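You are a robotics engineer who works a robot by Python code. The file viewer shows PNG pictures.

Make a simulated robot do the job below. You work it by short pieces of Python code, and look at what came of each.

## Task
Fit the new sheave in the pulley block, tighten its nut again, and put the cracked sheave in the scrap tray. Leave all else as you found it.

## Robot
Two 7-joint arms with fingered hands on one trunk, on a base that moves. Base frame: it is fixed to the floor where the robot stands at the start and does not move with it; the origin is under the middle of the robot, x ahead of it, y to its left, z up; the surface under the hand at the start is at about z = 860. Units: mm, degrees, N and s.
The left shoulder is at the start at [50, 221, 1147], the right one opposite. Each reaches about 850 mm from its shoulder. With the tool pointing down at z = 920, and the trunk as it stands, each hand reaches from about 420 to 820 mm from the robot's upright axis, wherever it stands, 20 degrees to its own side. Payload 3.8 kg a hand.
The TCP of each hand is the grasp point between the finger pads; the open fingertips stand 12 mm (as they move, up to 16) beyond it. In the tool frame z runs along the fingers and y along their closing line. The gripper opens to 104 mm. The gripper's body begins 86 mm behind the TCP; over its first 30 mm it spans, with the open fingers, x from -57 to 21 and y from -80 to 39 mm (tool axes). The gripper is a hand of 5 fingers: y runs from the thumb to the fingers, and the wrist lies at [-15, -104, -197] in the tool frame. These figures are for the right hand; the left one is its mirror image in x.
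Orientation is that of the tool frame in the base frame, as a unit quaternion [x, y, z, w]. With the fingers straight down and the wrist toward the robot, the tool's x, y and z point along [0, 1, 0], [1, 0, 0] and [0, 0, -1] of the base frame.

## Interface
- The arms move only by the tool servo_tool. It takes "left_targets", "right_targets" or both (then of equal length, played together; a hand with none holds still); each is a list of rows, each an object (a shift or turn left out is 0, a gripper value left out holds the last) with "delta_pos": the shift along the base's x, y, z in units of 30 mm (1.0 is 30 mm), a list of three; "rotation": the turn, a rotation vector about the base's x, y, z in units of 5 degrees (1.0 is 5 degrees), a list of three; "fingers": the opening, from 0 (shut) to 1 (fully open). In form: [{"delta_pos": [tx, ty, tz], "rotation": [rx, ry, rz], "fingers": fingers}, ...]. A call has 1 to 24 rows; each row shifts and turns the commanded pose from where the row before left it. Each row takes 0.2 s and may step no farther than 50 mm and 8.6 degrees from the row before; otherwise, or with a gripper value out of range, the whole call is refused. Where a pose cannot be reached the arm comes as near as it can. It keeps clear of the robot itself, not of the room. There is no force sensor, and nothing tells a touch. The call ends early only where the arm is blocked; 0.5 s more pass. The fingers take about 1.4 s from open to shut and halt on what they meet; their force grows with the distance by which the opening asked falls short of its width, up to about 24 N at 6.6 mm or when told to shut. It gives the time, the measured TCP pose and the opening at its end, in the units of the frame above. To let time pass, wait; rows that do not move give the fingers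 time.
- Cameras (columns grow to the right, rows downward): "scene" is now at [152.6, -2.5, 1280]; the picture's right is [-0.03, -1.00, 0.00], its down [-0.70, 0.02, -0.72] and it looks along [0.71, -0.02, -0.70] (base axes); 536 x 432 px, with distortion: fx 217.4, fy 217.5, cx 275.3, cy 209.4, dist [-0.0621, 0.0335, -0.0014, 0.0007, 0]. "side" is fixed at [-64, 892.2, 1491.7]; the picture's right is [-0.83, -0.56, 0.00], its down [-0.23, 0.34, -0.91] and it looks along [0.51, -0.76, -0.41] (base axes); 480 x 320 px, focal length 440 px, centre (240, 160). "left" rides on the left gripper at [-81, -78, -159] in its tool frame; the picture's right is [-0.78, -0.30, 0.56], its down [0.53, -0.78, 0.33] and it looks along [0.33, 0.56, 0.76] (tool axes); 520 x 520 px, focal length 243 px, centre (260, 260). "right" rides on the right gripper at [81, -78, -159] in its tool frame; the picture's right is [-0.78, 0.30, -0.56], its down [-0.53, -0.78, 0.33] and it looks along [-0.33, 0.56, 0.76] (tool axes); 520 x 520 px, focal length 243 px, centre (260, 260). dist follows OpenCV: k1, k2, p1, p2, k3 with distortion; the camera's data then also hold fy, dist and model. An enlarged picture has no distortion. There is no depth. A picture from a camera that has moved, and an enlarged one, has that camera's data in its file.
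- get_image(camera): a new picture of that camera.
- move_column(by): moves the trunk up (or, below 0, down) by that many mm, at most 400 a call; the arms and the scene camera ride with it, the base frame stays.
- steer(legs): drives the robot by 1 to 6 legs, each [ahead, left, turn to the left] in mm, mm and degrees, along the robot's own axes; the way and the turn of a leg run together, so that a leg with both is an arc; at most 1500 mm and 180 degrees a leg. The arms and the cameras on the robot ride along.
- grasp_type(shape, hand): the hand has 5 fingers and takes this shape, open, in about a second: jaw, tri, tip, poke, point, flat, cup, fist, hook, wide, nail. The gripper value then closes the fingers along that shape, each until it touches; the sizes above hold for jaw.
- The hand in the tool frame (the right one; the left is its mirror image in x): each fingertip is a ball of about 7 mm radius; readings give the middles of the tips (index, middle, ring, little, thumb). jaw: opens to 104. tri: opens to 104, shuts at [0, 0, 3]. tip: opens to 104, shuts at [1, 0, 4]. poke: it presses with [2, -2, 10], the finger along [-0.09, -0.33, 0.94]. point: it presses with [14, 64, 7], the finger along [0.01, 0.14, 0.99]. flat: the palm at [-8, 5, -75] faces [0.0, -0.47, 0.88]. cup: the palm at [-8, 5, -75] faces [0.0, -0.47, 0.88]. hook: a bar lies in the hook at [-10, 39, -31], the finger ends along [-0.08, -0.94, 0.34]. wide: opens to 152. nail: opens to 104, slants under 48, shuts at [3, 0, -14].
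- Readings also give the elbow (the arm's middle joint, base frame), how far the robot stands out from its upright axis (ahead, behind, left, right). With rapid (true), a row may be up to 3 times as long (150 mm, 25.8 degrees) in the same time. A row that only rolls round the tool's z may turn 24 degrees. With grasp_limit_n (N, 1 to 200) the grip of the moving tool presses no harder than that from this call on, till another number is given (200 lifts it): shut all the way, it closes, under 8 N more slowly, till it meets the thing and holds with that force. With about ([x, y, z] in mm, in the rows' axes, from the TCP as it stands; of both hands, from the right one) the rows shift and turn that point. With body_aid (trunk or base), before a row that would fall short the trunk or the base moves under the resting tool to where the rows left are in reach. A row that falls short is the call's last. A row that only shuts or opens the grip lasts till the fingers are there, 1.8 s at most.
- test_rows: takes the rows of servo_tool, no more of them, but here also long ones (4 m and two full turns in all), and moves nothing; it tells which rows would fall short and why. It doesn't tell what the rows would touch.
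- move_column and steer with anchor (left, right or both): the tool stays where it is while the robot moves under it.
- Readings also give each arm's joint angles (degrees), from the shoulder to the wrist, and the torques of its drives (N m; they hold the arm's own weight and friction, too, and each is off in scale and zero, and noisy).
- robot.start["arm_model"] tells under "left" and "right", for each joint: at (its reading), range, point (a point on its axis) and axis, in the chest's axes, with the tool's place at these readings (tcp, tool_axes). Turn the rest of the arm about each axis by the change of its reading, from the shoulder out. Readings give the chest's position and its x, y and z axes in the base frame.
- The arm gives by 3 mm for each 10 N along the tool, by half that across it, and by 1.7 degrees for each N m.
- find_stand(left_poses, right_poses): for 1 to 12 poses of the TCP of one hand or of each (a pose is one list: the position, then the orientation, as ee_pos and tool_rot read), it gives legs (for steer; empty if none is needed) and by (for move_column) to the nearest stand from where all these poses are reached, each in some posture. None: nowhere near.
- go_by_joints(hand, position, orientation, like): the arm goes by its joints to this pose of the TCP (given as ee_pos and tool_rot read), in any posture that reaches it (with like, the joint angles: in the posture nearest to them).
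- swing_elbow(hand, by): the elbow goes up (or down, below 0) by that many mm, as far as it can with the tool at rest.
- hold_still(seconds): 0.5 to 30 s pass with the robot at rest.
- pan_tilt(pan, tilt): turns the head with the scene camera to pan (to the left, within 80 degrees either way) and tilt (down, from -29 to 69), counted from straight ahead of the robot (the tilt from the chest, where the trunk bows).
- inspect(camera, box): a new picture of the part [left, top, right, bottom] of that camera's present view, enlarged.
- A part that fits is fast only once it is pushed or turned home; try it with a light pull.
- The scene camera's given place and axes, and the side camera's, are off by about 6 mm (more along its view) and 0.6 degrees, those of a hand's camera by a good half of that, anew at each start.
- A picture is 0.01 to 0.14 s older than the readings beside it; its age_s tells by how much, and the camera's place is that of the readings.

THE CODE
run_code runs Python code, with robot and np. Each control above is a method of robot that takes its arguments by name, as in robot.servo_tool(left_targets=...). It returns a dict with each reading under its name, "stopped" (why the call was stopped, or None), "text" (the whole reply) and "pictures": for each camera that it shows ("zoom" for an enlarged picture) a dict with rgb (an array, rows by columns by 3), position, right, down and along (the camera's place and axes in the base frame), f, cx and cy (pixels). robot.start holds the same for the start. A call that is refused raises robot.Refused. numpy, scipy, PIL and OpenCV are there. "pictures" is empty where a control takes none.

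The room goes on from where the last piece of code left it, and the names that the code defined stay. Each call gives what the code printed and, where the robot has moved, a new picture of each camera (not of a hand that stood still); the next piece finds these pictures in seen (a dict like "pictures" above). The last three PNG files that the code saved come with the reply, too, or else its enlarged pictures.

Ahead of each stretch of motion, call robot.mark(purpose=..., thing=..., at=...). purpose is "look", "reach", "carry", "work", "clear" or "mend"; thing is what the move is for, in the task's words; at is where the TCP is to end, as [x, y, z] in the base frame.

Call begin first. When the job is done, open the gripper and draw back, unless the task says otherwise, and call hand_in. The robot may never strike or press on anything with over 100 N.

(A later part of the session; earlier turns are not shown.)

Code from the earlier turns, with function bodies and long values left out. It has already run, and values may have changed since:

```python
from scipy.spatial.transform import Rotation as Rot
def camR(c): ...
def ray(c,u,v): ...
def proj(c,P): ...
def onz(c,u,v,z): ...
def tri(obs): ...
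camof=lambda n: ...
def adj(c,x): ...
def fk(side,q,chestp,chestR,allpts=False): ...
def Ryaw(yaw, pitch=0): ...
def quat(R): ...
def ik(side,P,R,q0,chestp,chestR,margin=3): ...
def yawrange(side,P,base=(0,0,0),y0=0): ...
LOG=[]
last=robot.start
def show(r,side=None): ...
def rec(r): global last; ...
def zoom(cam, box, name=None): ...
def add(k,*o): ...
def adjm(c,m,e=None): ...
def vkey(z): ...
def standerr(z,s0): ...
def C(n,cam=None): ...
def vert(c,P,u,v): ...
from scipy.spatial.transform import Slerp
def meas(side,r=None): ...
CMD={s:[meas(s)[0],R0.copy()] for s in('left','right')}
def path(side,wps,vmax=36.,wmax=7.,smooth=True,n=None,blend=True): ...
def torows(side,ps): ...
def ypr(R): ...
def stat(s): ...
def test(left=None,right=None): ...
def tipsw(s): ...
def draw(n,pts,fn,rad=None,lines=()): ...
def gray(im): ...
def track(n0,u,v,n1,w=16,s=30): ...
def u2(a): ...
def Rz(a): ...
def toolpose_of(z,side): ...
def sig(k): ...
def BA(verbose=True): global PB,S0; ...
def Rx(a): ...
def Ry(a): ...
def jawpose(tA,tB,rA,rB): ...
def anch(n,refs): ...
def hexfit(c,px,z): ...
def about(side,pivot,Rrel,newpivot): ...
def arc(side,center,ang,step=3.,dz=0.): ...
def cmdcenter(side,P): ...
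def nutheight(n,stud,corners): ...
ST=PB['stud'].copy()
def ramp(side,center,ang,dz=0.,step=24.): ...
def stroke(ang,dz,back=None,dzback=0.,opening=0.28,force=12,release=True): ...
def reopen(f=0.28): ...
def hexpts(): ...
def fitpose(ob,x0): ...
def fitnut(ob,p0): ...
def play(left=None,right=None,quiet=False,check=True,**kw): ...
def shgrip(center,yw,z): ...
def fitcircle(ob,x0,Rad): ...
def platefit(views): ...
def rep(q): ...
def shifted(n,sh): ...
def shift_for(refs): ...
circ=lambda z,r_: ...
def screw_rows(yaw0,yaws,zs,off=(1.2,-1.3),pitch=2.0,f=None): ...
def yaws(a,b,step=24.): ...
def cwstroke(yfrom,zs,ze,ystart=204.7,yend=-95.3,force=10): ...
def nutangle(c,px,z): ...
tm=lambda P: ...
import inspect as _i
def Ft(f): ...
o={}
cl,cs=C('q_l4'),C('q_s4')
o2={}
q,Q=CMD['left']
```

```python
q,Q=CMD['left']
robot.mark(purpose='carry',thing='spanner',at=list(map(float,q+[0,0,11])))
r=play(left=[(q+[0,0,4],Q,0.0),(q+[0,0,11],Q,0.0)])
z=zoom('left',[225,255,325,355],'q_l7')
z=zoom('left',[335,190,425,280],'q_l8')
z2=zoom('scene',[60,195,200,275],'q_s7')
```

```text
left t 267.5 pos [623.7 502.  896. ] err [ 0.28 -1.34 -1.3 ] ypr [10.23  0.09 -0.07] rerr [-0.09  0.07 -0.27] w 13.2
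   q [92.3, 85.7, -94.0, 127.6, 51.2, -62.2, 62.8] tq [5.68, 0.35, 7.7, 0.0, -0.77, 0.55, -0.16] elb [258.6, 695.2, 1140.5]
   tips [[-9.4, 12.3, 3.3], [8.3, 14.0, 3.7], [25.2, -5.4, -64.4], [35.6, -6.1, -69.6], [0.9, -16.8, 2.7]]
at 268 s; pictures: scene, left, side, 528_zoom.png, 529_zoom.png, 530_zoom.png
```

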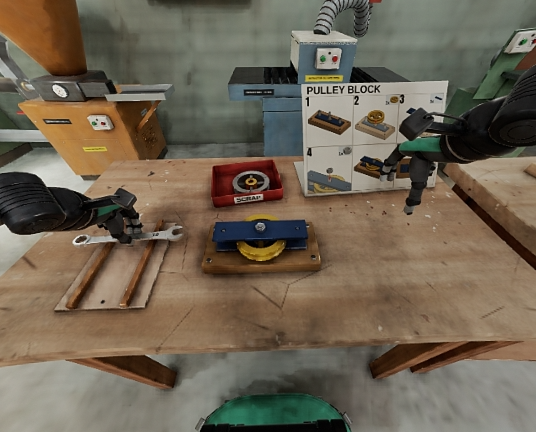

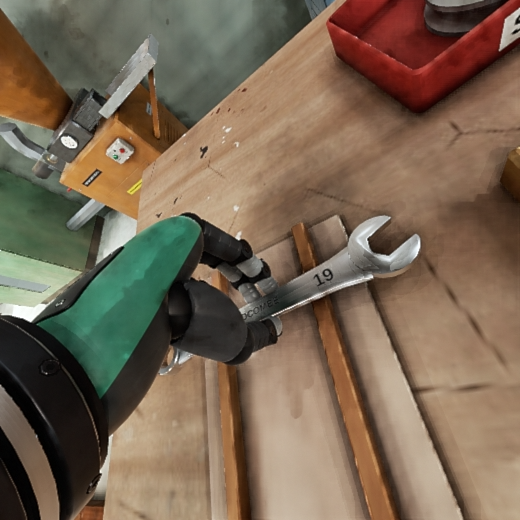

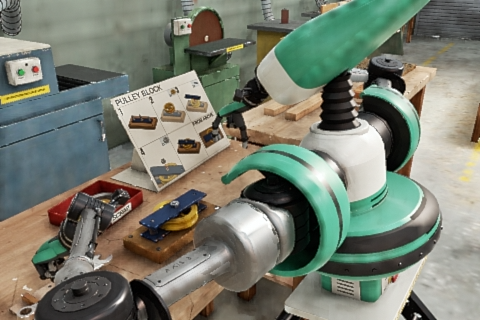

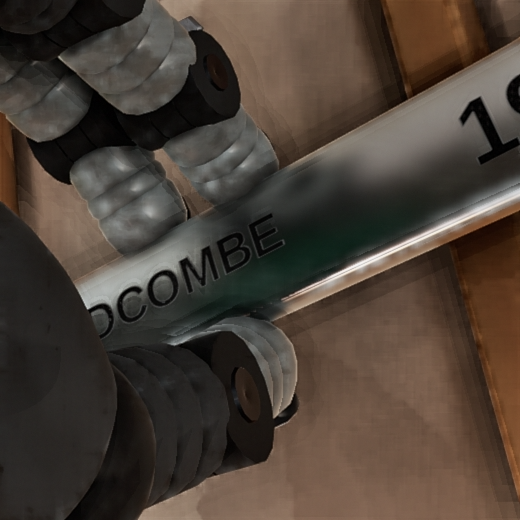

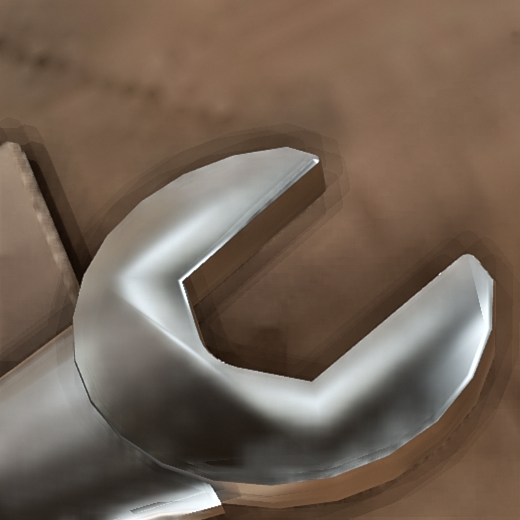

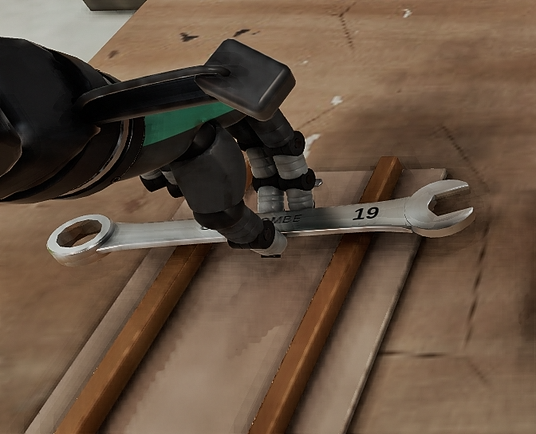

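```python
z2=zoom('scene',[155,215,195,250],'q_s8')
z2=zoom('scene',[65,222,105,257],'q_s9')
z3=zoom('side',[0,245,135,320],'q_d')
```

```text
at 268 s; pictures: 532_zoom.png, 533_zoom.png, 534_zoom.png
```

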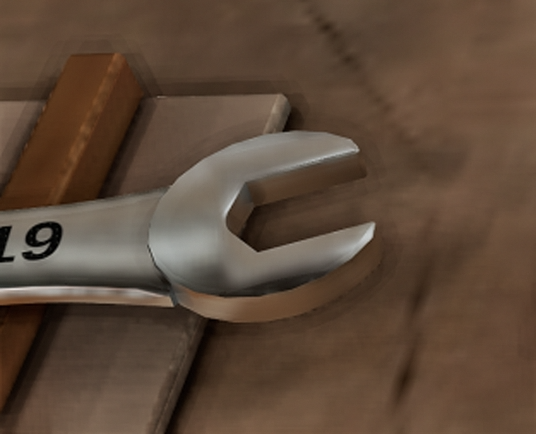

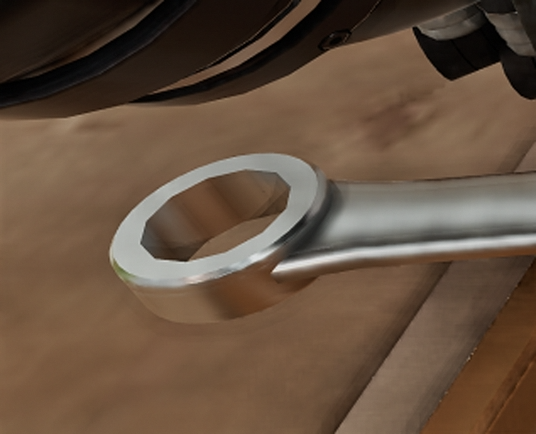

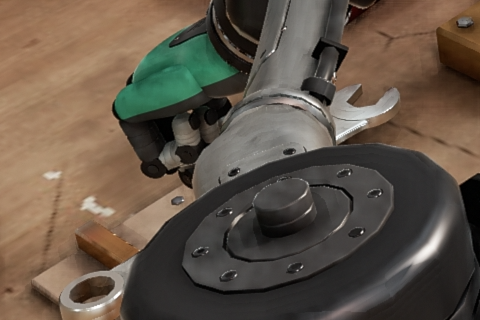

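```python
cl,cs,cd=C('q_l8'),C('q_s8'),C('q_d')
o3={}
o3['tA']=tri([(cl,319,159),(cs,358,150)])
o3['tB']=tri([(cl,467,255),(cs,373,223)])
o3['rA']=tri([(cl,181,281),(cs,244,184)])
o3['rB']=tri([(cl,313,381),(cs,258,251)])
o3['ring']=tri([(C('q_s9'),215,216),(cd,92,289)])
o3['Etop']=tri([(C('q_l7'),274,213),(C('q_s7'),302,215)])
for k,v in o3.items(): print(k,v)
print('side check',proj(cd,o3['tA'][0]),proj(cd,o3['tB'][0]))
seat,ax,w1,w2=jawpose(*[o3[k][0] for k in('tA','tB','rA','rB')]); print(seat,ax,w1,w2)
dd=o3['ring'][0]-seat; print(np.linalg.norm(dd),np.degrees(np.arctan2(dd[1],dd[0])),np.degrees(np.arcsin((dd[2]-1.5)/np.linalg.norm(dd))))
p,R=meas('left'); print('seat in tool',R.T@(seat-p))
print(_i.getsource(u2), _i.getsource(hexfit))
```

```text
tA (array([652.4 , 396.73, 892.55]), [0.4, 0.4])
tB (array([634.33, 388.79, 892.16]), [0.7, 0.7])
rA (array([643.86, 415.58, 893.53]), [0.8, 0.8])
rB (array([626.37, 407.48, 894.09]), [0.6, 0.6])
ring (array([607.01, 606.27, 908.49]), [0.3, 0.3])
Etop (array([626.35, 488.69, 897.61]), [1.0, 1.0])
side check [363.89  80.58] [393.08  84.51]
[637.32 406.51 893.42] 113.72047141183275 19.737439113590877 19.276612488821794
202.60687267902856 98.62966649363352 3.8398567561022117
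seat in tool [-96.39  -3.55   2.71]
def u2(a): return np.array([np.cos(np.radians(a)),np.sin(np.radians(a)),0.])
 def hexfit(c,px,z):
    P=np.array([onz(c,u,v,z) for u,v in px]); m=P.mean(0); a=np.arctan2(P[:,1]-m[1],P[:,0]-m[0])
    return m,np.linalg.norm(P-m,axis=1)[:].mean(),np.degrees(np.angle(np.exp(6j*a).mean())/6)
at 268 s; pictures: none, as the robot has not moved
```

```python
JAW=79.5
pc,Rc=about('left',seat,Rz(JAW-ax),np.array([ST[0],ST[1],947.5])+29*u2(JAW))
print(pc,ypr(Rc))
Q0=CMD['left'][1]
sl=Slerp([0,1],Rot.from_matrix([Q0,Rc]))
rows=path('left',[((626,490,925),sl(0.1).as_matrix(),None),((634,445,953),sl(0.35).as_matrix(),None),((646,380,960),sl(0.72).as_matrix(),None),(pc+[1,8,3],Rc,None),(pc,Rc,None)],vmax=30,wmax=6)
print(len(rows))
# reach of the whole tightening arc
cc=np.array([ST[0],ST[1],0]); pe=pc-29*u2(JAW)
test(left=rows+[(pe,Rc,0.0)]+[(cc+Rz(-a)@(pe-cc),Rz(-a)@Rc,0.0) for a in range(8,73,8)])
robot.mark(purpose='carry',thing='spanner',at=list(map(float,pc)))
r=play(left=rows)
z=zoom('left',[345,165,465,285],'n_l')
z=zoom('scene',[228,203,278,243],'n_s')
z=zoom('side',[145,190,195,225],'n_d')
```

```text
[651.58 321.44 951.38] [-23.72   0.     0.  ]
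9
every row is in reach
left fingertips at the last pose, as now bent (base frame): [[690.0, 179.0, 947.0], [708.0, 176.0, 947.0], [726.0, 195.0, 1016.0], [737.0, 194.0, 1021.0], [703.0, 208.0, 948.0]]
left t 269.8 pos [653.1 319.1 950.9] err [ 1.52 -2.34 -0.48] ypr [-23.67   0.22  -0.13] rerr [-0.03  0.25  0.05] w 13.2
   q [100.8, 60.4, -92.5, 121.3, 66.7, -60.7, 43.7] tq [8.03, 0.19, 8.19, -0.28, -0.73, 1.1, -0.1] elb [377.8, 646.4, 1154.1]
   tips [[-7.8, 12.1, 3.7], [8.3, 14.0, 3.7], [25.0, -4.1, -65.9], [37.2, -6.0, -70.8], [-0.2, -17.8, 3.2]]
at 270 s; pictures: scene, left, side, 538_zoom.png, 539_zoom.png, 540_zoom.png
```

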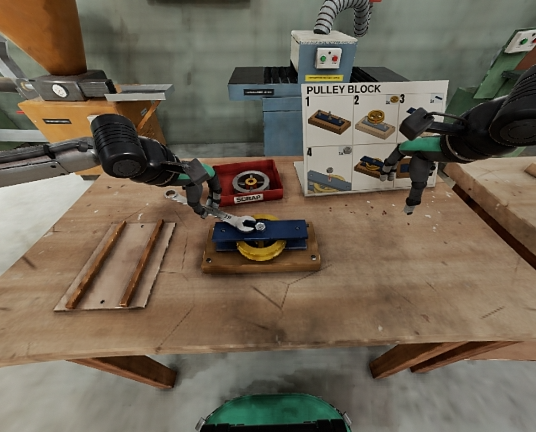

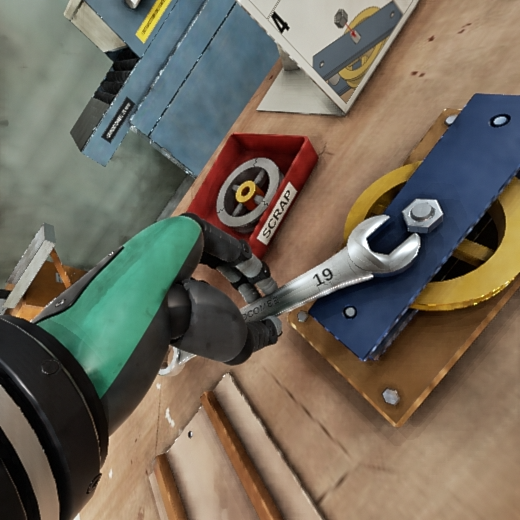

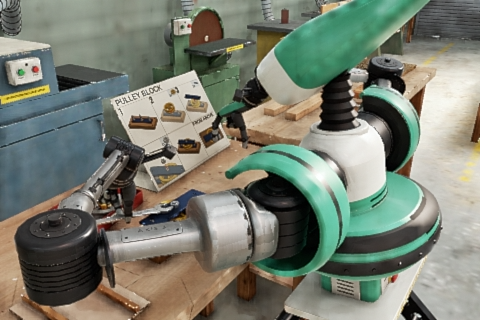

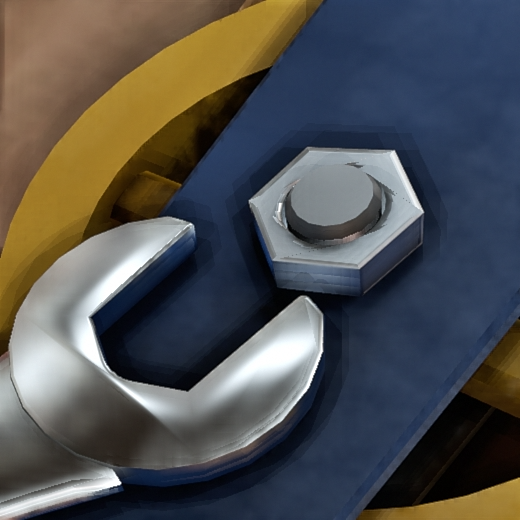

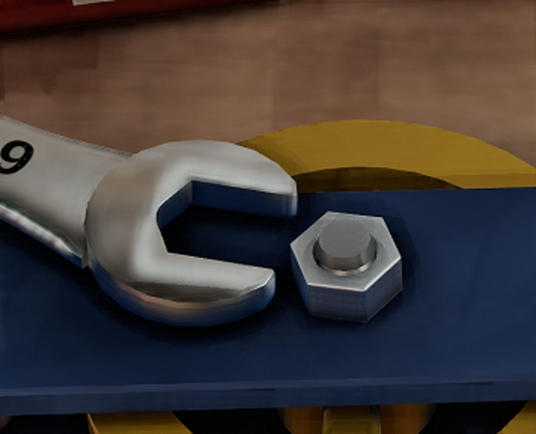

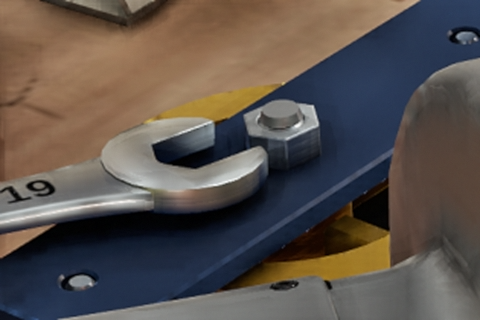

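```python
cl=anch('n_l',[(ST,331,196)]); cs=anch('n_s',[(ST,345,238)]); cd=anch('n_d',[(ST,280,108)])
j={}
j['tA']=tri([(cl,194,223),(cs,297,195),(cd,215,123)])
j['tB']=tri([(cl,305,295),(cs,272,269),(cd,261,147)])
j['rA']=tri([(cl,92,317),(cs,192,181),(cd,152,143)])
j['rB']=tri([(cl,188,391),(cs,169,253),(cd,196,168)])
for k,v in j.items(): print(k,v)
seat,ax,w1,w2=jawpose(*[j[k][0] for k in('tA','tB','rA','rB')]); print(seat,ax,w1,w2)
print('hex left',hexfit(cl,[(308,147),(393,150),(425,211),(360,268),(272,260),(249,201)],944.4))
print('hex scene',hexfit(cs,[(329,211),(382,217),(401,257),(364,292),(306,285),(290,245)],944.4))
for a,b in [((308,147),(382,217)),((393,150),(401,257)),((425,211),(364,292)),((360,268),(306,285)),((272,260),(290,245)),((249,201),(329,211))]:
    print(tri([(cl,*a),(cs,*b)]))
rel=seat-ST; print('along',rel@u2(JAW),'across',rel@u2(JAW+90))
```

```text
tA (array([619.5 , 214.76, 943.69]), [0.3, 0.4, 0.4])
tB (array([599.23, 218.7 , 944.81]), [0.4, 0.5, 0.5])
rA (array([622.14, 235.68, 946.26]), [0.2, 0.2, 0.0])
rB (array([603.28, 238.87, 946.31]), [0.2, 0.3, 0.1])
[611.83 231.87 945.75] 80.72797247628337 20.6680819945341 19.125194884451066
hex left (array([604.35, 204.54, 944.4 ]), np.float64(10.954866323114826), np.float64(20.04480118660368))
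hex scene (array([604.23, 205.08, 944.4 ]), np.float64(11.098266638706042), np.float64(19.67697723523062))
(array([612.21, 197.94, 945.25]), [0.1, 0.1])
(array([602.32, 194.13, 944.65]), [0.2, 0.2])
(array([593.67, 201.1 , 944.74]), [0.3, 0.3])
(array([595.53, 212.14, 945.05]), [0.4, 0.4])
(array([606.07, 215.68, 944.66]), [0.3, 0.3])
(array([614.51, 208.49, 944.69]), [0.0, 0.0])
along 27.859405228992646 across -2.6586417850521045
at 270 s; pictures: none, as the robot has not moved
```

```python
JAW=79.9
NC=np.array([604.2,204.85,0])
def Raxis(v,a): return Rot.from_rotvec(np.radians(a)*np.array(v)/np.linalg.norm(v)).as_matrix()
Rrel=Rz(JAW-ax)@Raxis(u2(ax-90),-1.0)   # ring end 1 degree lower
print(Rrel@u2(ax))
pc,Rc=about('left',seat,Rrel,NC+[0,0,945.0]+24*u2(JAW)+0.8*u2(JAW-90))
print(pc-CMD['left'][0])
robot.mark(purpose='carry',thing='spanner',at=list(map(float,pc)))
r=play(left=path('left',[(pc,Rc,None)],n=1))
z=zoom('left',[345,165,465,285],'n_l')
z=zoom('scene',[228,203,278,243],'n_s')
z=zoom('side',[145,190,195,225],'n_d')
```

```text
[ 0.18  0.98 -0.02]
[-1.36 -4.07 -2.37]
left t 270.5 pos [651.1 317.2 950.5] err [ 0.88 -0.18  1.49] ypr [-24.24  -0.05  -0.98] rerr [0.07 0.19 0.31] w 13.2
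   q [100.2, 60.7, -92.4, 121.4, 66.9, -59.5, 43.5] tq [8.06, 0.2, 8.07, -0.22, -0.71, 1.1, -0.1] elb [374.5, 650.1, 1148.9]
   tips [[-7.8, 12.1, 3.7], [10.0, 12.6, 4.1], [25.0, -4.1, -65.9], [37.2, -6.0, -70.8], [-0.2, -17.8, 3.2]]
at 270 s; pictures: scene, left, side, 544_zoom.png, 545_zoom.png, 546_zoom.png
```

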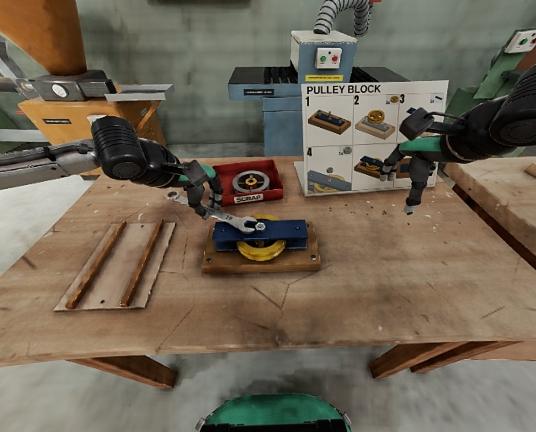

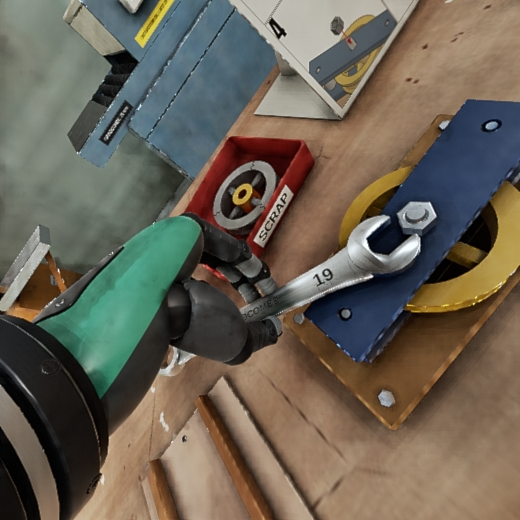

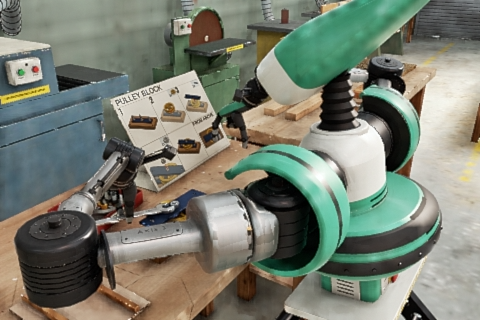

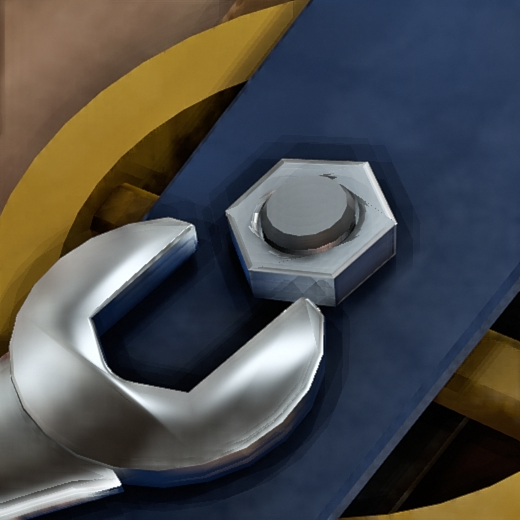

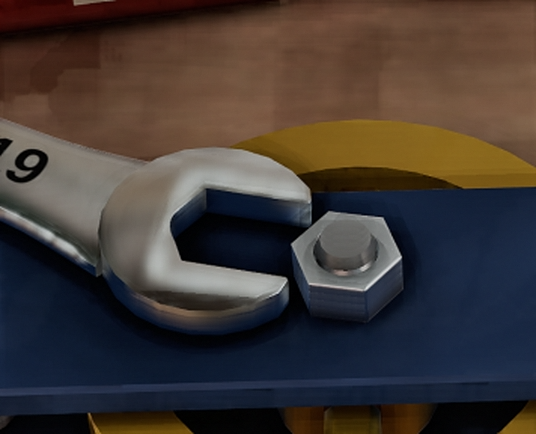

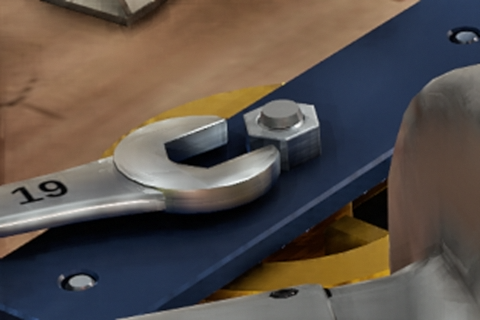

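```python
cl=anch('n_l',[(ST,305,205)]); cs=anch('n_s',[(ST,345,238)]); cd=anch('n_d',[(ST,280,108)])
j={}
j['tA']=tri([(cl,195,225),(cs,311,204),(cd,227,121)])
j['tB']=tri([(cl,306,297),(cs,286,278),(cd,273,145)])
j['rA']=tri([(cl,92,318),(cs,206,189),(cd,164,141)])
j['rB']=tri([(cl,188,392),(cs,181,262),(cd,208,167)])
for k,v in j.items(): print(k,v,(v[0]-NC)@u2(JAW+90))
seat,ax,w1,w2=jawpose(*[j[k][0] for k in('tA','tB','rA','rB')]); print(seat,ax,w1,w2)
rel=seat-NC; print('along',rel@u2(JAW),'across',rel@u2(JAW+90))
print(tipsw('left')[[0,1,4]])
```

```text
tA (array([617.34, 212.1 , 943.51]), [0.1, 0.2, 0.2]) -11.665684734747371
tB (array([597.03, 216.18, 944.72]), [0.1, 0.3, 0.3]) 9.044388926964482
rA (array([620.21, 233.03, 946.02]), [0.1, 0.3, 0.2]) -10.821058015256332
rB (array([601.21, 236.52, 946.06]), [0.2, 0.3, 0.2]) 8.502400409985855
[609.78 229.38 945.54] 80.2932693302617 20.73840392463752 19.322320352595064
along 25.126713542755912 across -1.1969221615278265
[[658.91 305.06 946.94]
 [666.67 321.08 946.24]
 [634.77 324.27 947.29]]
at 270 s; pictures: none, as the robot has not moved
```

```python
q,Q=CMD['left']; a=u2(JAW); b=u2(JAW+90)
Q2=Rz(-0.2)@Q
rows=[(q+1.1*b-2*a+[0,0,-0.3],Q2,0.),(q+1.1*b-6*a+[0,0,-0.5],Q2,0.),(q+1.0*b-12*a+[0,0,-0.5],Q2,0.),(q+1.0*b-19*a+[0,0,-0.5],Q2,0.),(q+1.0*b-24.3*a+[0,0,-0.5],Q2,0.)]
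robot.mark(purpose='carry',thing='spanner onto the nut',at=list(map(float,rows[-1][0])))
r=play(left=rows)
z=zoom('left',[335,185,455,305],'n_l')
z=zoom('scene',[228,203,278,243],'n_s')
z=zoom('side',[145,190,195,225],'n_d')
```

```text
left t 272.0 pos [645.4 294.2 949. ] err [0.43 0.57 0.49] ypr [-24.75  -0.05  -0.98] rerr [ 0.07  0.19 -0.  ] w 13.2
   q [99.7, 57.5, -92.0, 122.0, 64.9, -60.9, 47.1] tq [8.17, -0.84, 8.03, -0.81, -0.55, 1.09, -0.2] elb [388.8, 635.4, 1152.5]
   tips [[-7.8, 12.1, 3.7], [10.0, 12.6, 4.1], [25.0, -4.1, -65.9], [37.2, -6.0, -70.8], [-0.2, -17.8, 3.2]]
at 272 s; pictures: scene, left, side, 550_zoom.png, 551_zoom.png, 552_zoom.png
```

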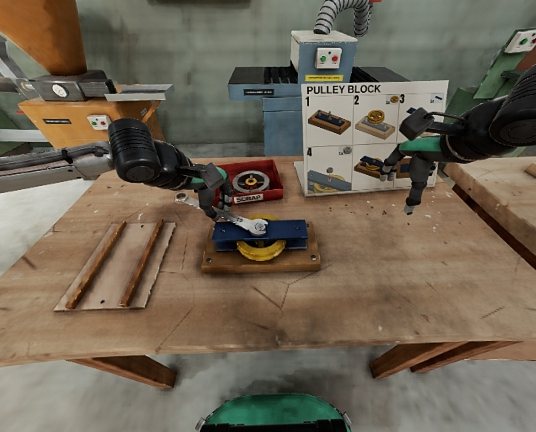

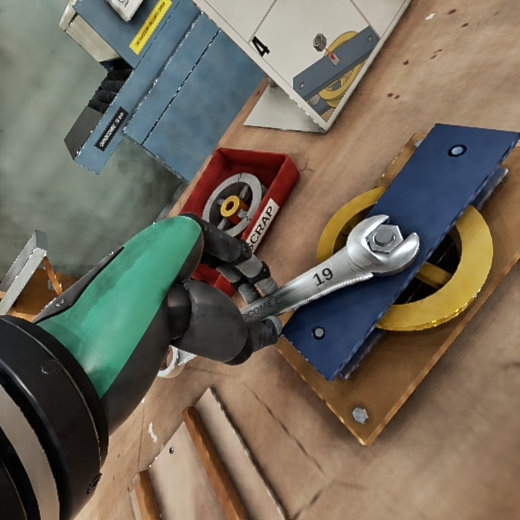

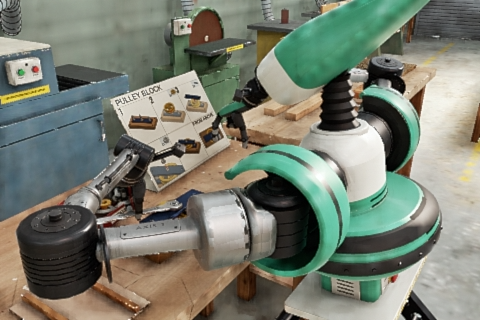

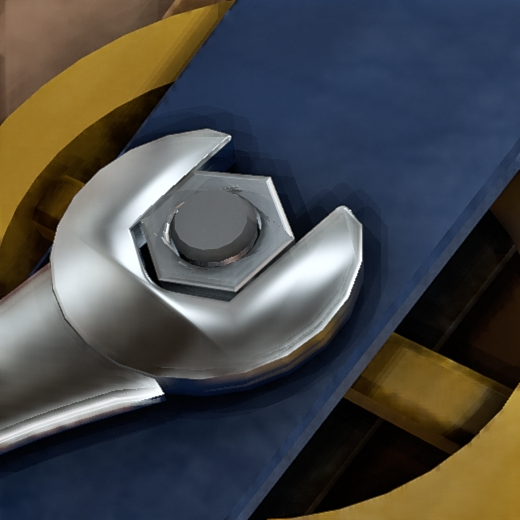

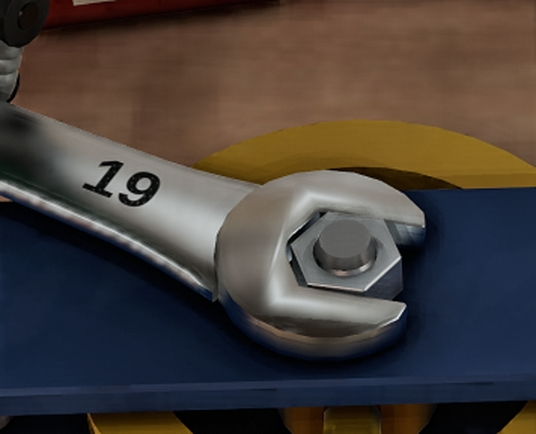

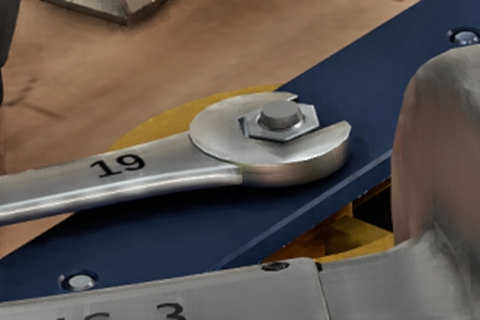

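```python
CC=NC+(CMD['left'][0]-meas('left')[0])*[1,1,0]
rows=arc('left',CC,-16,step=3.2)
rows=[(q_-0.8*u2(JAW-16*(i+1)/len(rows)),Q_,f_) for i,(q_,Q_,f_) in enumerate(rows)]
robot.mark(purpose='work',thing='nut',at=list(map(float,rows[-1][0])))
r=play(left=rows)
z=zoom('left',[335,185,455,305],'n_l')
z=zoom('scene',[228,203,278,243],'n_s')
z=zoom('left',[225,255,325,355],'q_l7')
```

```text
left t 273.5 pos [668.4 278.2 948.2] err [ 0.75  0.11 -0.31] ypr [-40.71  -0.19  -0.97] rerr [0.04 0.05 0.03] w 11.7
   q [98.5, 53.7, -91.4, 112.1, 77.9, -53.5, 22.0] tq [9.13, -0.32, 8.79, 0.1, -0.03, 1.66, -0.12] elb [406.8, 622.7, 1149.6]
   tips [[-8.4, 12.1, 3.7], [10.0, 12.6, 4.1], [25.0, -4.1, -65.9], [37.2, -6.0, -70.8], [0.8, -16.9, 4.1]]
at 273 s; pictures: scene, left, side, 556_zoom.png, 557_zoom.png, 558_zoom.png
```

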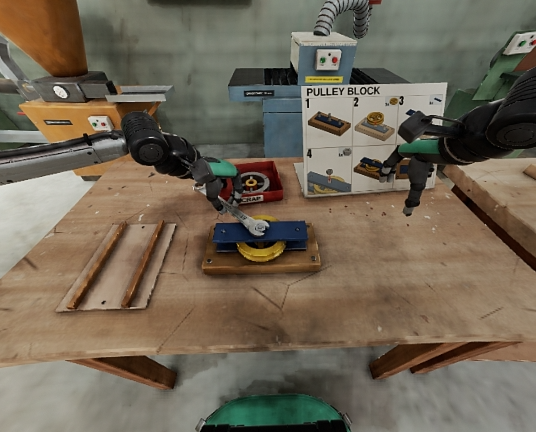

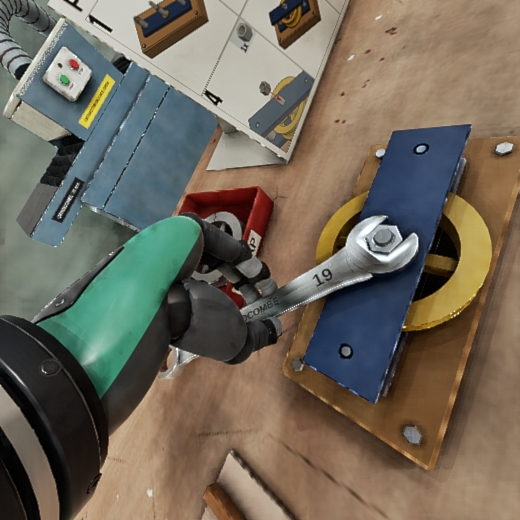

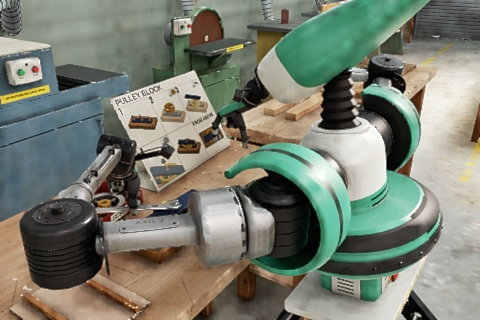

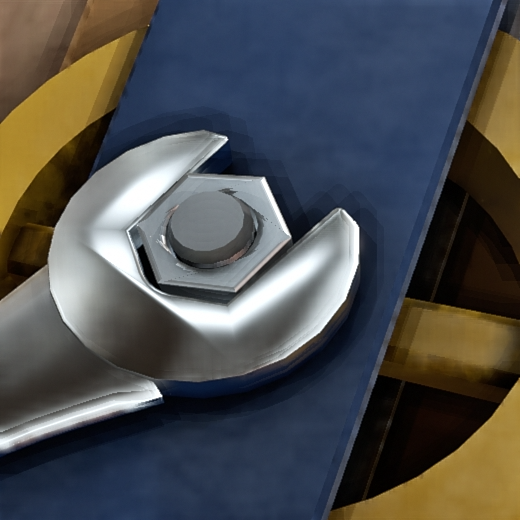

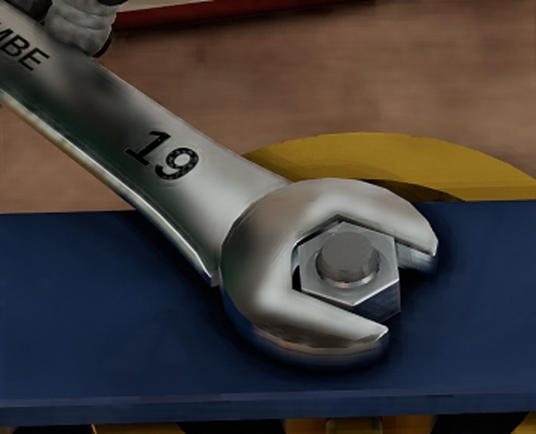

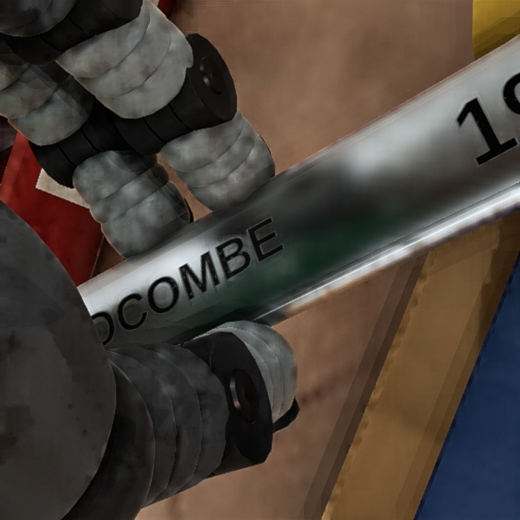

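```python
def jac(r,side='left'):
    m=robot.start['arm_model'][side]; qj=np.array(r[side+'_joint angles'])-np.array(m['at'])
    Rw=np.eye(3); tw=np.zeros(3); Pn=[];An=[]
    for k in range(7):
        a=Rw@np.array(m['axis'][k]); pt=Rw@np.array(m['point'][k])+tw; Pn.append(pt);An.append(a)
        Rk=Rot.from_rotvec(a/np.linalg.norm(a)*np.radians(qj[k])).as_matrix()
        Rw=Rk@Rw; tw=Rk@(tw-pt)+pt
    tcp=Rw@np.array(m['tcp'])+tw
    Ach=np.array(r['chest axes']).T; ch=np.array(r['chest position'])
    Pn=[Ach@x+ch for x in Pn];An=[Ach@x for x in An];tcp=Ach@tcp+ch
    return np.array([np.cross(An[k],tcp-Pn[k])/1000 for k in range(7)]),tcp,Pn,An
# gravity regressor: point masses at elbow, wrist, hand
def greg(r):
    Jv,tcp,Pn,An=jac(r); pts=[(3,Pn[3]),(4,(Pn[3]+Pn[5])/2),(5,Pn[5]),(7,tcp)]
    p_,R_=meas('left',r); pts+= [(7,tcp+R_@np.array(v)) for v in([0,-100,0],[0,0,-100],[100,0,0])]
    return np.array([[np.cross(An[k],x-Pn[k])[2]/1000 if k<n else 0 for n,x in pts] for k in range(7)])
free=[r for r in LOG if r['time_s'] not in (32.0,34.6,35.7) and r['time_s']<273]
seenq=set(); fr=[]
for r in free:
    k=tuple(r['left_joint angles'])
    if k not in seenq: seenq.add(k); fr.append(r)
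Gm=np.array([greg(r) for r in fr]); Tm=np.array([r['left_joint torques'] for r in fr])
X=np.concatenate([Gm.reshape(-1,Gm.shape[2]),np.tile(np.eye(7),(len(fr),1))],1)
GW=np.linalg.lstsq(X,Tm.ravel(),rcond=None)[0]; RES=(Tm.ravel()-X@GW).reshape(-1,7); SIG=RES.std(0); print(len(fr),SIG)
def force(r):
    Jv=jac(r)[0]; t=np.array(r['left_joint torques'])-np.c_[greg(r),np.eye(7)]@GW
    Fv=np.linalg.lstsq(Jv/SIG[:,None],t/SIG,rcond=None)[0]
    return Fv, meas('left',r)[1].T@Fv
for r in LOG:
    if 29<r['time_s']<36 or r['time_s']>267: print(r['time_s'],*force(r))
cl=anch('n_l',[(ST,207,223)]); cs=anch('n_s',[(ST,347,252)])
print('hex scene',hexfit(cs,[(342,220),(394,238),(399,278),(353,306),(302,288),(298,247)],944.4))
print('hex left',hexfit(cl,[(184,174),(264,177),(291,238),(238,293),(159,285),(134,228)],944.4))
```

```text
87 [0.69 0.66 0.64 0.27 0.25 0.2  0.05]
29.1 [-0.32 -0.12  0.47] [-0.22 -0.25 -0.48]
30.7 [-0.81 -3.43  0.21] [-3.53  0.04 -0.04]
32.0 [-0.62 -5.09  0.24] [-5.13 -0.27 -0.02]
34.6 [1.56 0.65 3.47] [-0.7   1.86 -3.3 ]
35.7 [2.13 0.23 2.02] [-1.32  1.75 -1.96]
267.5 [0.08 0.09 0.77] [ 0.08  0.09 -0.77]
269.8 [ 0.26 -0.98 -0.18] [-0.79  0.63  0.18]
270.5 [ 0.27 -1.   -0.24] [-0.8   0.66  0.25]
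272.0 [ 1.49 -0.99 -1.39] [-0.25  1.77  1.39]
273.5 [ 0.62 -2.51 -0.77] [-1.48  2.11  0.81]
hex scene (array([604.8 , 204.96, 944.4 ]), np.float64(10.976954176402272), np.float64(6.086965692934117))
hex left (array([604.33, 204.74, 944.4 ]), np.float64(11.077726957383376), np.float64(7.423161985835072))
at 273 s; pictures: none, as the robot has not moved
```

```python
rows=arc('left',CC,-13,step=3.3)
robot.mark(purpose='work',thing='nut',at=list(map(float,rows[-1][0])))
r=play(left=rows); print(force(last))
z=zoom('left',[335,185,455,305],'n_l')
z=zoom('scene',[228,203,278,243],'n_s')
z=zoom('left',[225,255,325,355],'q_l7')
```

```text
left t 274.7 pos [682.2 261.4 948. ] err [-0.42 -0.43 -0.51] ypr [-53.52  -0.55  -0.9 ] rerr [-0.2  -0.23  0.22] w 11.8
   q [96.3, 49.0, -88.9, 103.8, 88.9, -52.5, 1.6] tq [10.17, -2.62, 9.09, 1.31, 0.75, 2.13, 0.0] elb [420.9, 612.0, 1144.8]
   tips [[-8.4, 12.1, 3.7], [9.1, 12.5, 3.8], [25.0, -4.1, -65.9], [37.2, -6.0, -70.8], [1.0, -18.3, 4.0]]
(array([ 0.22, -5.93, -1.34]), array([-3.33,  4.89,  1.44]))
at 275 s; pictures: scene, left, side, 562_zoom.png, 563_zoom.png, 564_zoom.png
```

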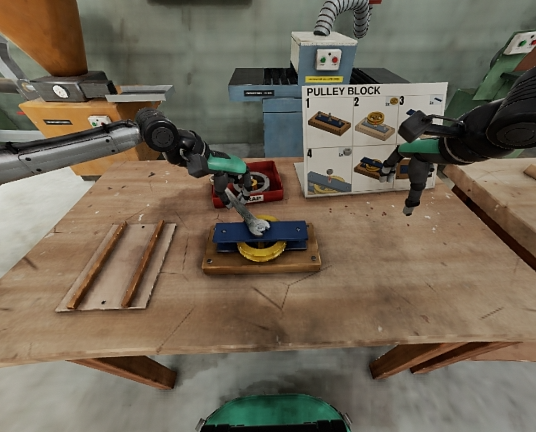

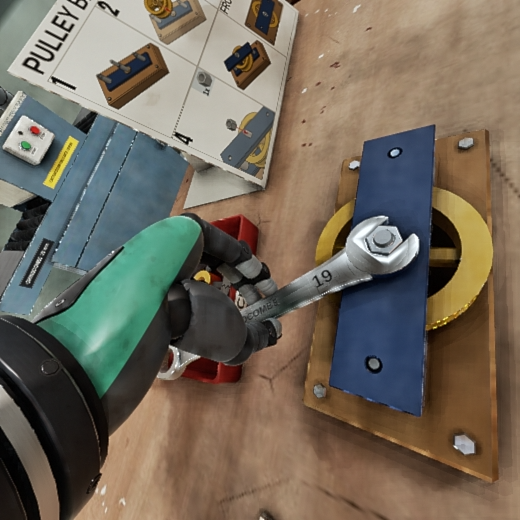

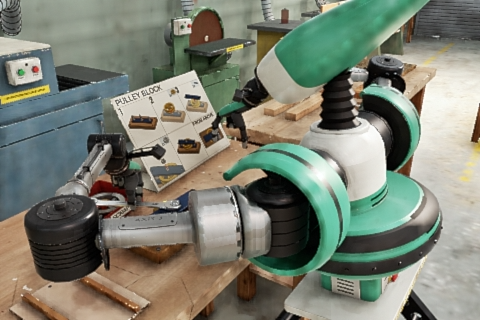

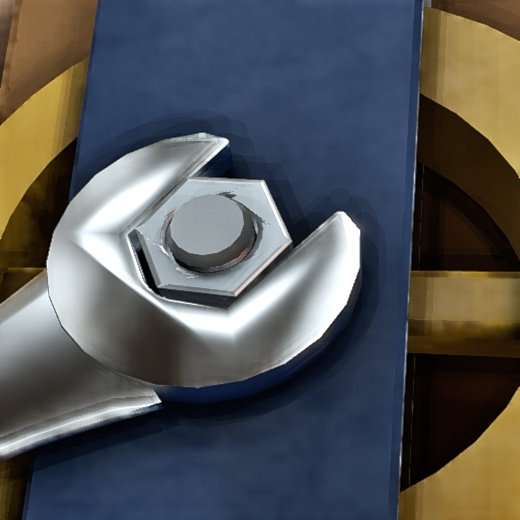

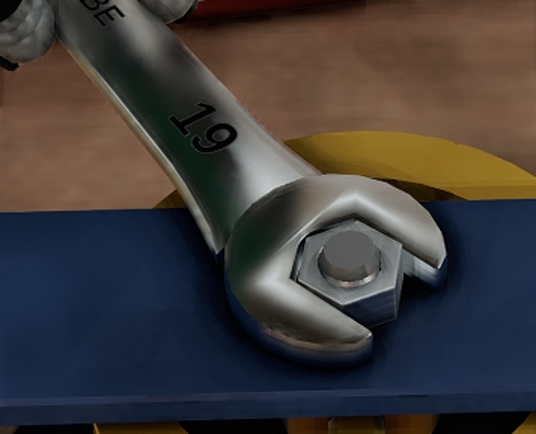

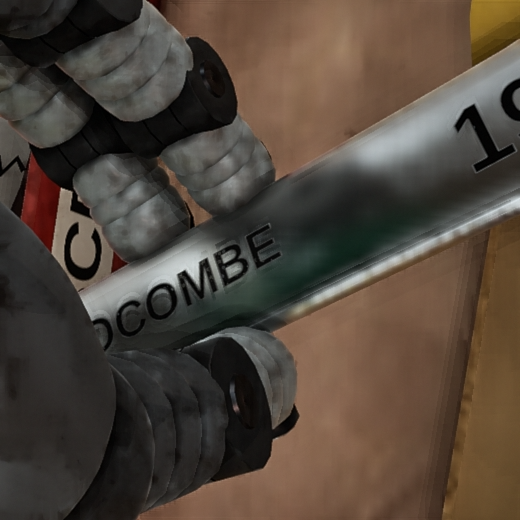

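```python
cl=anch('n_l',[(ST,208,226)]); cs=anch('n_s',[(ST,349,251)])
print('hex scene',hexfit(cs,[(356,220),(402,245),(395,285),(343,306),(298,280),(304,240)],944.4))
print('hex left',hexfit(cl,[(185,176),(264,180),(292,242),(236,297),(158,288),(134,230)],944.4))
rows=arc('left',CC,-11,step=2.8)
robot.mark(purpose='work',thing='nut',at=list(map(float,rows[-1][0])))
r=play(left=rows); print(force(last))
z=zoom('left',[335,185,455,305],'n_l')
z=zoom('scene',[228,203,278,243],'n_s')
z=zoom('left',[225,255,325,355],'q_l7')
```

```text
hex scene (array([604.58, 205.01, 944.4 ]), np.float64(10.979507596950553), np.float64(-5.542662843484952))
hex left (array([604.47, 204.69, 944.4 ]), np.float64(11.083361803812487), np.float64(-6.087078868765929))
left t 276.0 pos [692.6 246.2 946.2] err [ 0.45  0.47 -2.31] ypr [-64.46  -0.18  -0.75] rerr [ 0.15 -0.17  0.29] w 12.0
   q [96.7, 44.1, -88.4, 96.4, 98.9, -54.6, -15.1] tq [10.57, -3.0, 9.34, 1.35, 1.18, 2.62, 0.0] elb [438.5, 589.0, 1141.8]
   tips [[-7.8, 10.6, 3.8], [9.1, 12.5, 3.8], [25.0, -4.1, -65.9], [37.2, -6.0, -70.8], [0.5, -18.5, 4.0]]
(array([ 1.39, -8.04, -2.21]), array([-2.19,  7.85,  2.26]))
at 276 s; pictures: scene, left, side, 568_zoom.png, 569_zoom.png, 570_zoom.png
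```

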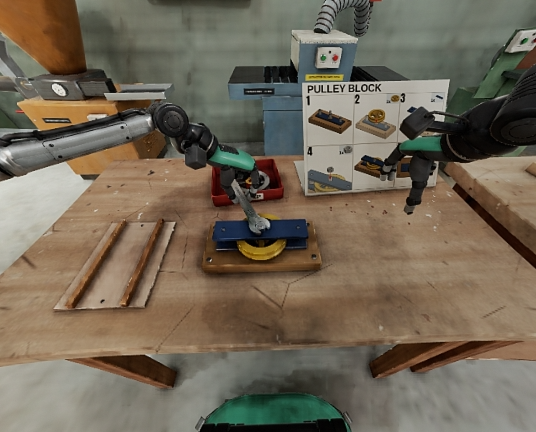

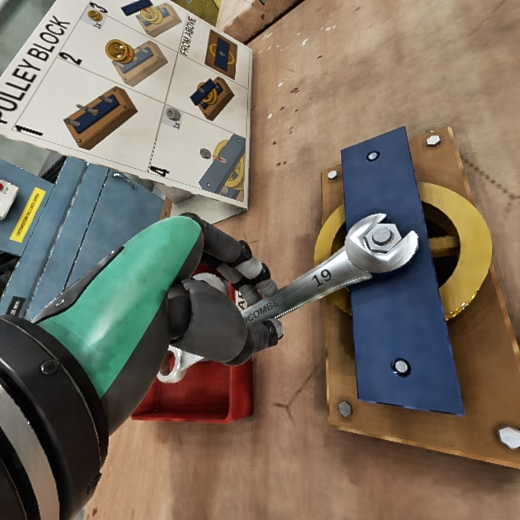

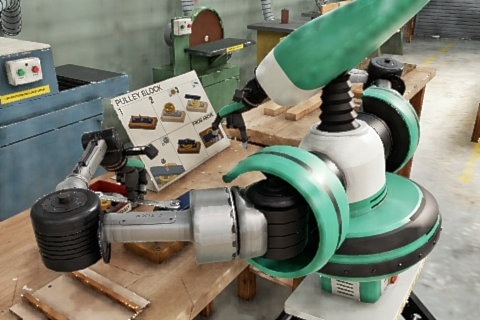

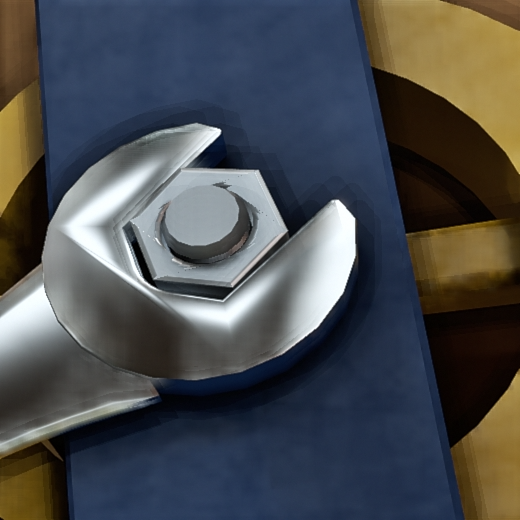

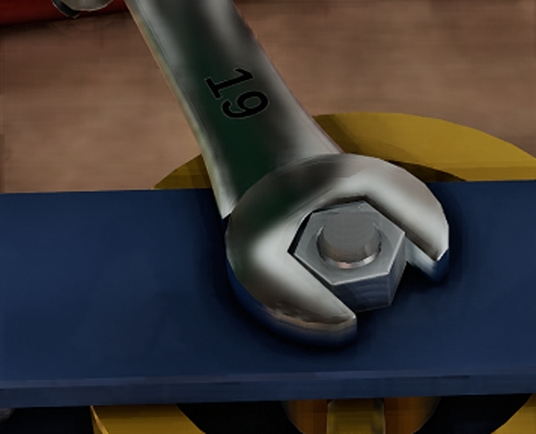

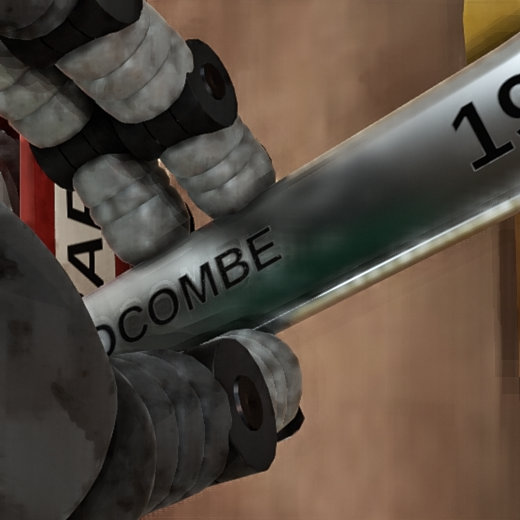

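```python
cl=anch('n_l',[(ST,203,215)]); cs=anch('n_s',[(ST,347,233)])
print('hex scene',hexfit(cs,[(365,201),(405,235),(388,274),(331,282),(295,252),(312,211)],944.4))
print('hex left',hexfit(cl,[(181,168),(260,170),(288,231),(233,287),(155,278),(130,221)],944.4))
z=zoom('scene',[222,178,267,214],'g_s')
z=zoom('side',[95,170,155,215],'g_d')
```

```text
hex scene (array([605.17, 204.71, 944.4 ]), np.float64(10.925865593584817), np.float64(-18.157587875555688))
hex left (array([604.25, 204.88, 944.4 ]), np.float64(11.030901540439165), np.float64(-16.664328590840224))
at 276 s; pictures: 572_zoom.png, 573_zoom.png
```

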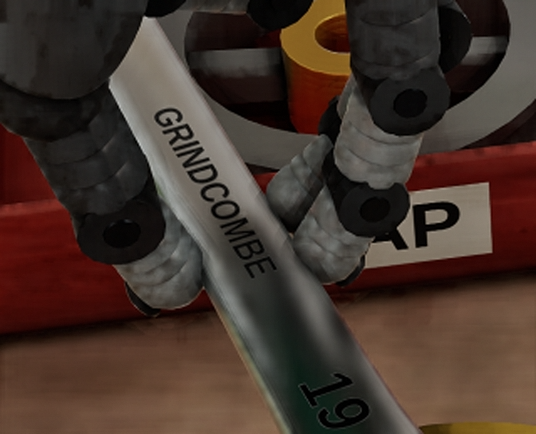

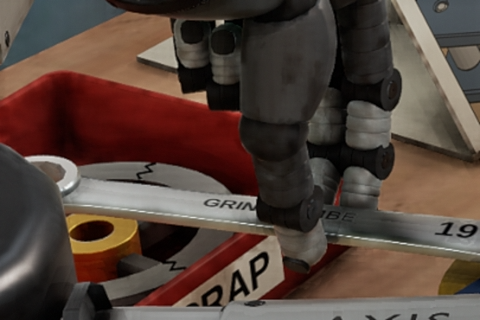

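```python
def gripcheck(cl,cs,obs,r=None):
    p,R=meas('left',r)
    out={k:tri([(cl,*a),(cs,*b)]) for k,(a,b) in obs.items()}
    for k,v in out.items(): print(k,np.round(R.T@(v[0]-p),1),v[1])
print('now'); gripcheck(C('q_l7'),C('g_s'),dict(Etop=((270,226),(277,271)),Ebot=((282,257),(250,279)),iDIP=((212,80),(374,209)),tIP=((249,402),(122,232))))
r0=[r for r in LOG if r['time_s']==266.6][0]
print('at grip'); gripcheck(C('q_l5'),C('q_s5'),dict(Etop=((267,211),(264,151)),Ebot=((279,241),(257,170)),iDIP=((215,71),(291,46)),tIP=((248,393),(166,213))),r0)
```

```text
now
Etop [-11.5  -1.1   2. ] [0.4, 0.4]
Ebot [-11.8  -6.7   1.4] [0.3, 0.3]
iDIP [-16.2  18.6  -9.7] [0.2, 0.2]
tIP [ -7.7 -29.  -16.1] [0.7, 0.7]
at grip
Etop [-11.6   4.9   4.2] [0.8, 0.8]
Ebot [-11.9  -0.6   3.6] [0.9, 0.9]
iDIP [-16.1  25.   -5.1] [0.6, 0.6]
tIP [ -7.9 -24.6 -13.9] [0.6, 0.6]
at 276 s; pictures: none, as the robot has not moved
```

```python
rows=arc('left',CC,-11,step=2.8,dz=1.0)
robot.mark(purpose='work',thing='nut',at=list(map(float,rows[-1][0])))
r=play(left=rows); print(force(last))
z=zoom('left',[335,185,455,305],'n_l')
z=zoom('scene',[228,178,298,243],'n_s')
z=zoom('left',[225,255,325,355],'q_l7')
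```

```text
left t 277.2 pos [697.5 233.2 947.7] err [-0.94  5.1  -1.81] ypr [-75.86  -0.24  -0.84] rerr [ 0.04 -0.12 -0.12] w 11.6
   q [94.5, 38.6, -85.2, 88.3, 105.9, -59.9, -30.8] tq [10.81, -5.34, 9.53, 1.6, 1.67, 3.14, -0.05] elb [458.4, 566.9, 1133.5]
   tips [[-8.9, 11.2, 4.0], [9.2, 10.4, 3.7], [25.0, -4.1, -65.9], [37.2, -6.0, -70.8], [0.2, -19.8, 3.4]]
(array([  3.25, -11.51,  -4.03]), array([ 0.4 , 11.94,  4.08]))
at 277 s; pictures: scene, left, side, 576_zoom.png, 577_zoom.png, 578_zoom.png
```

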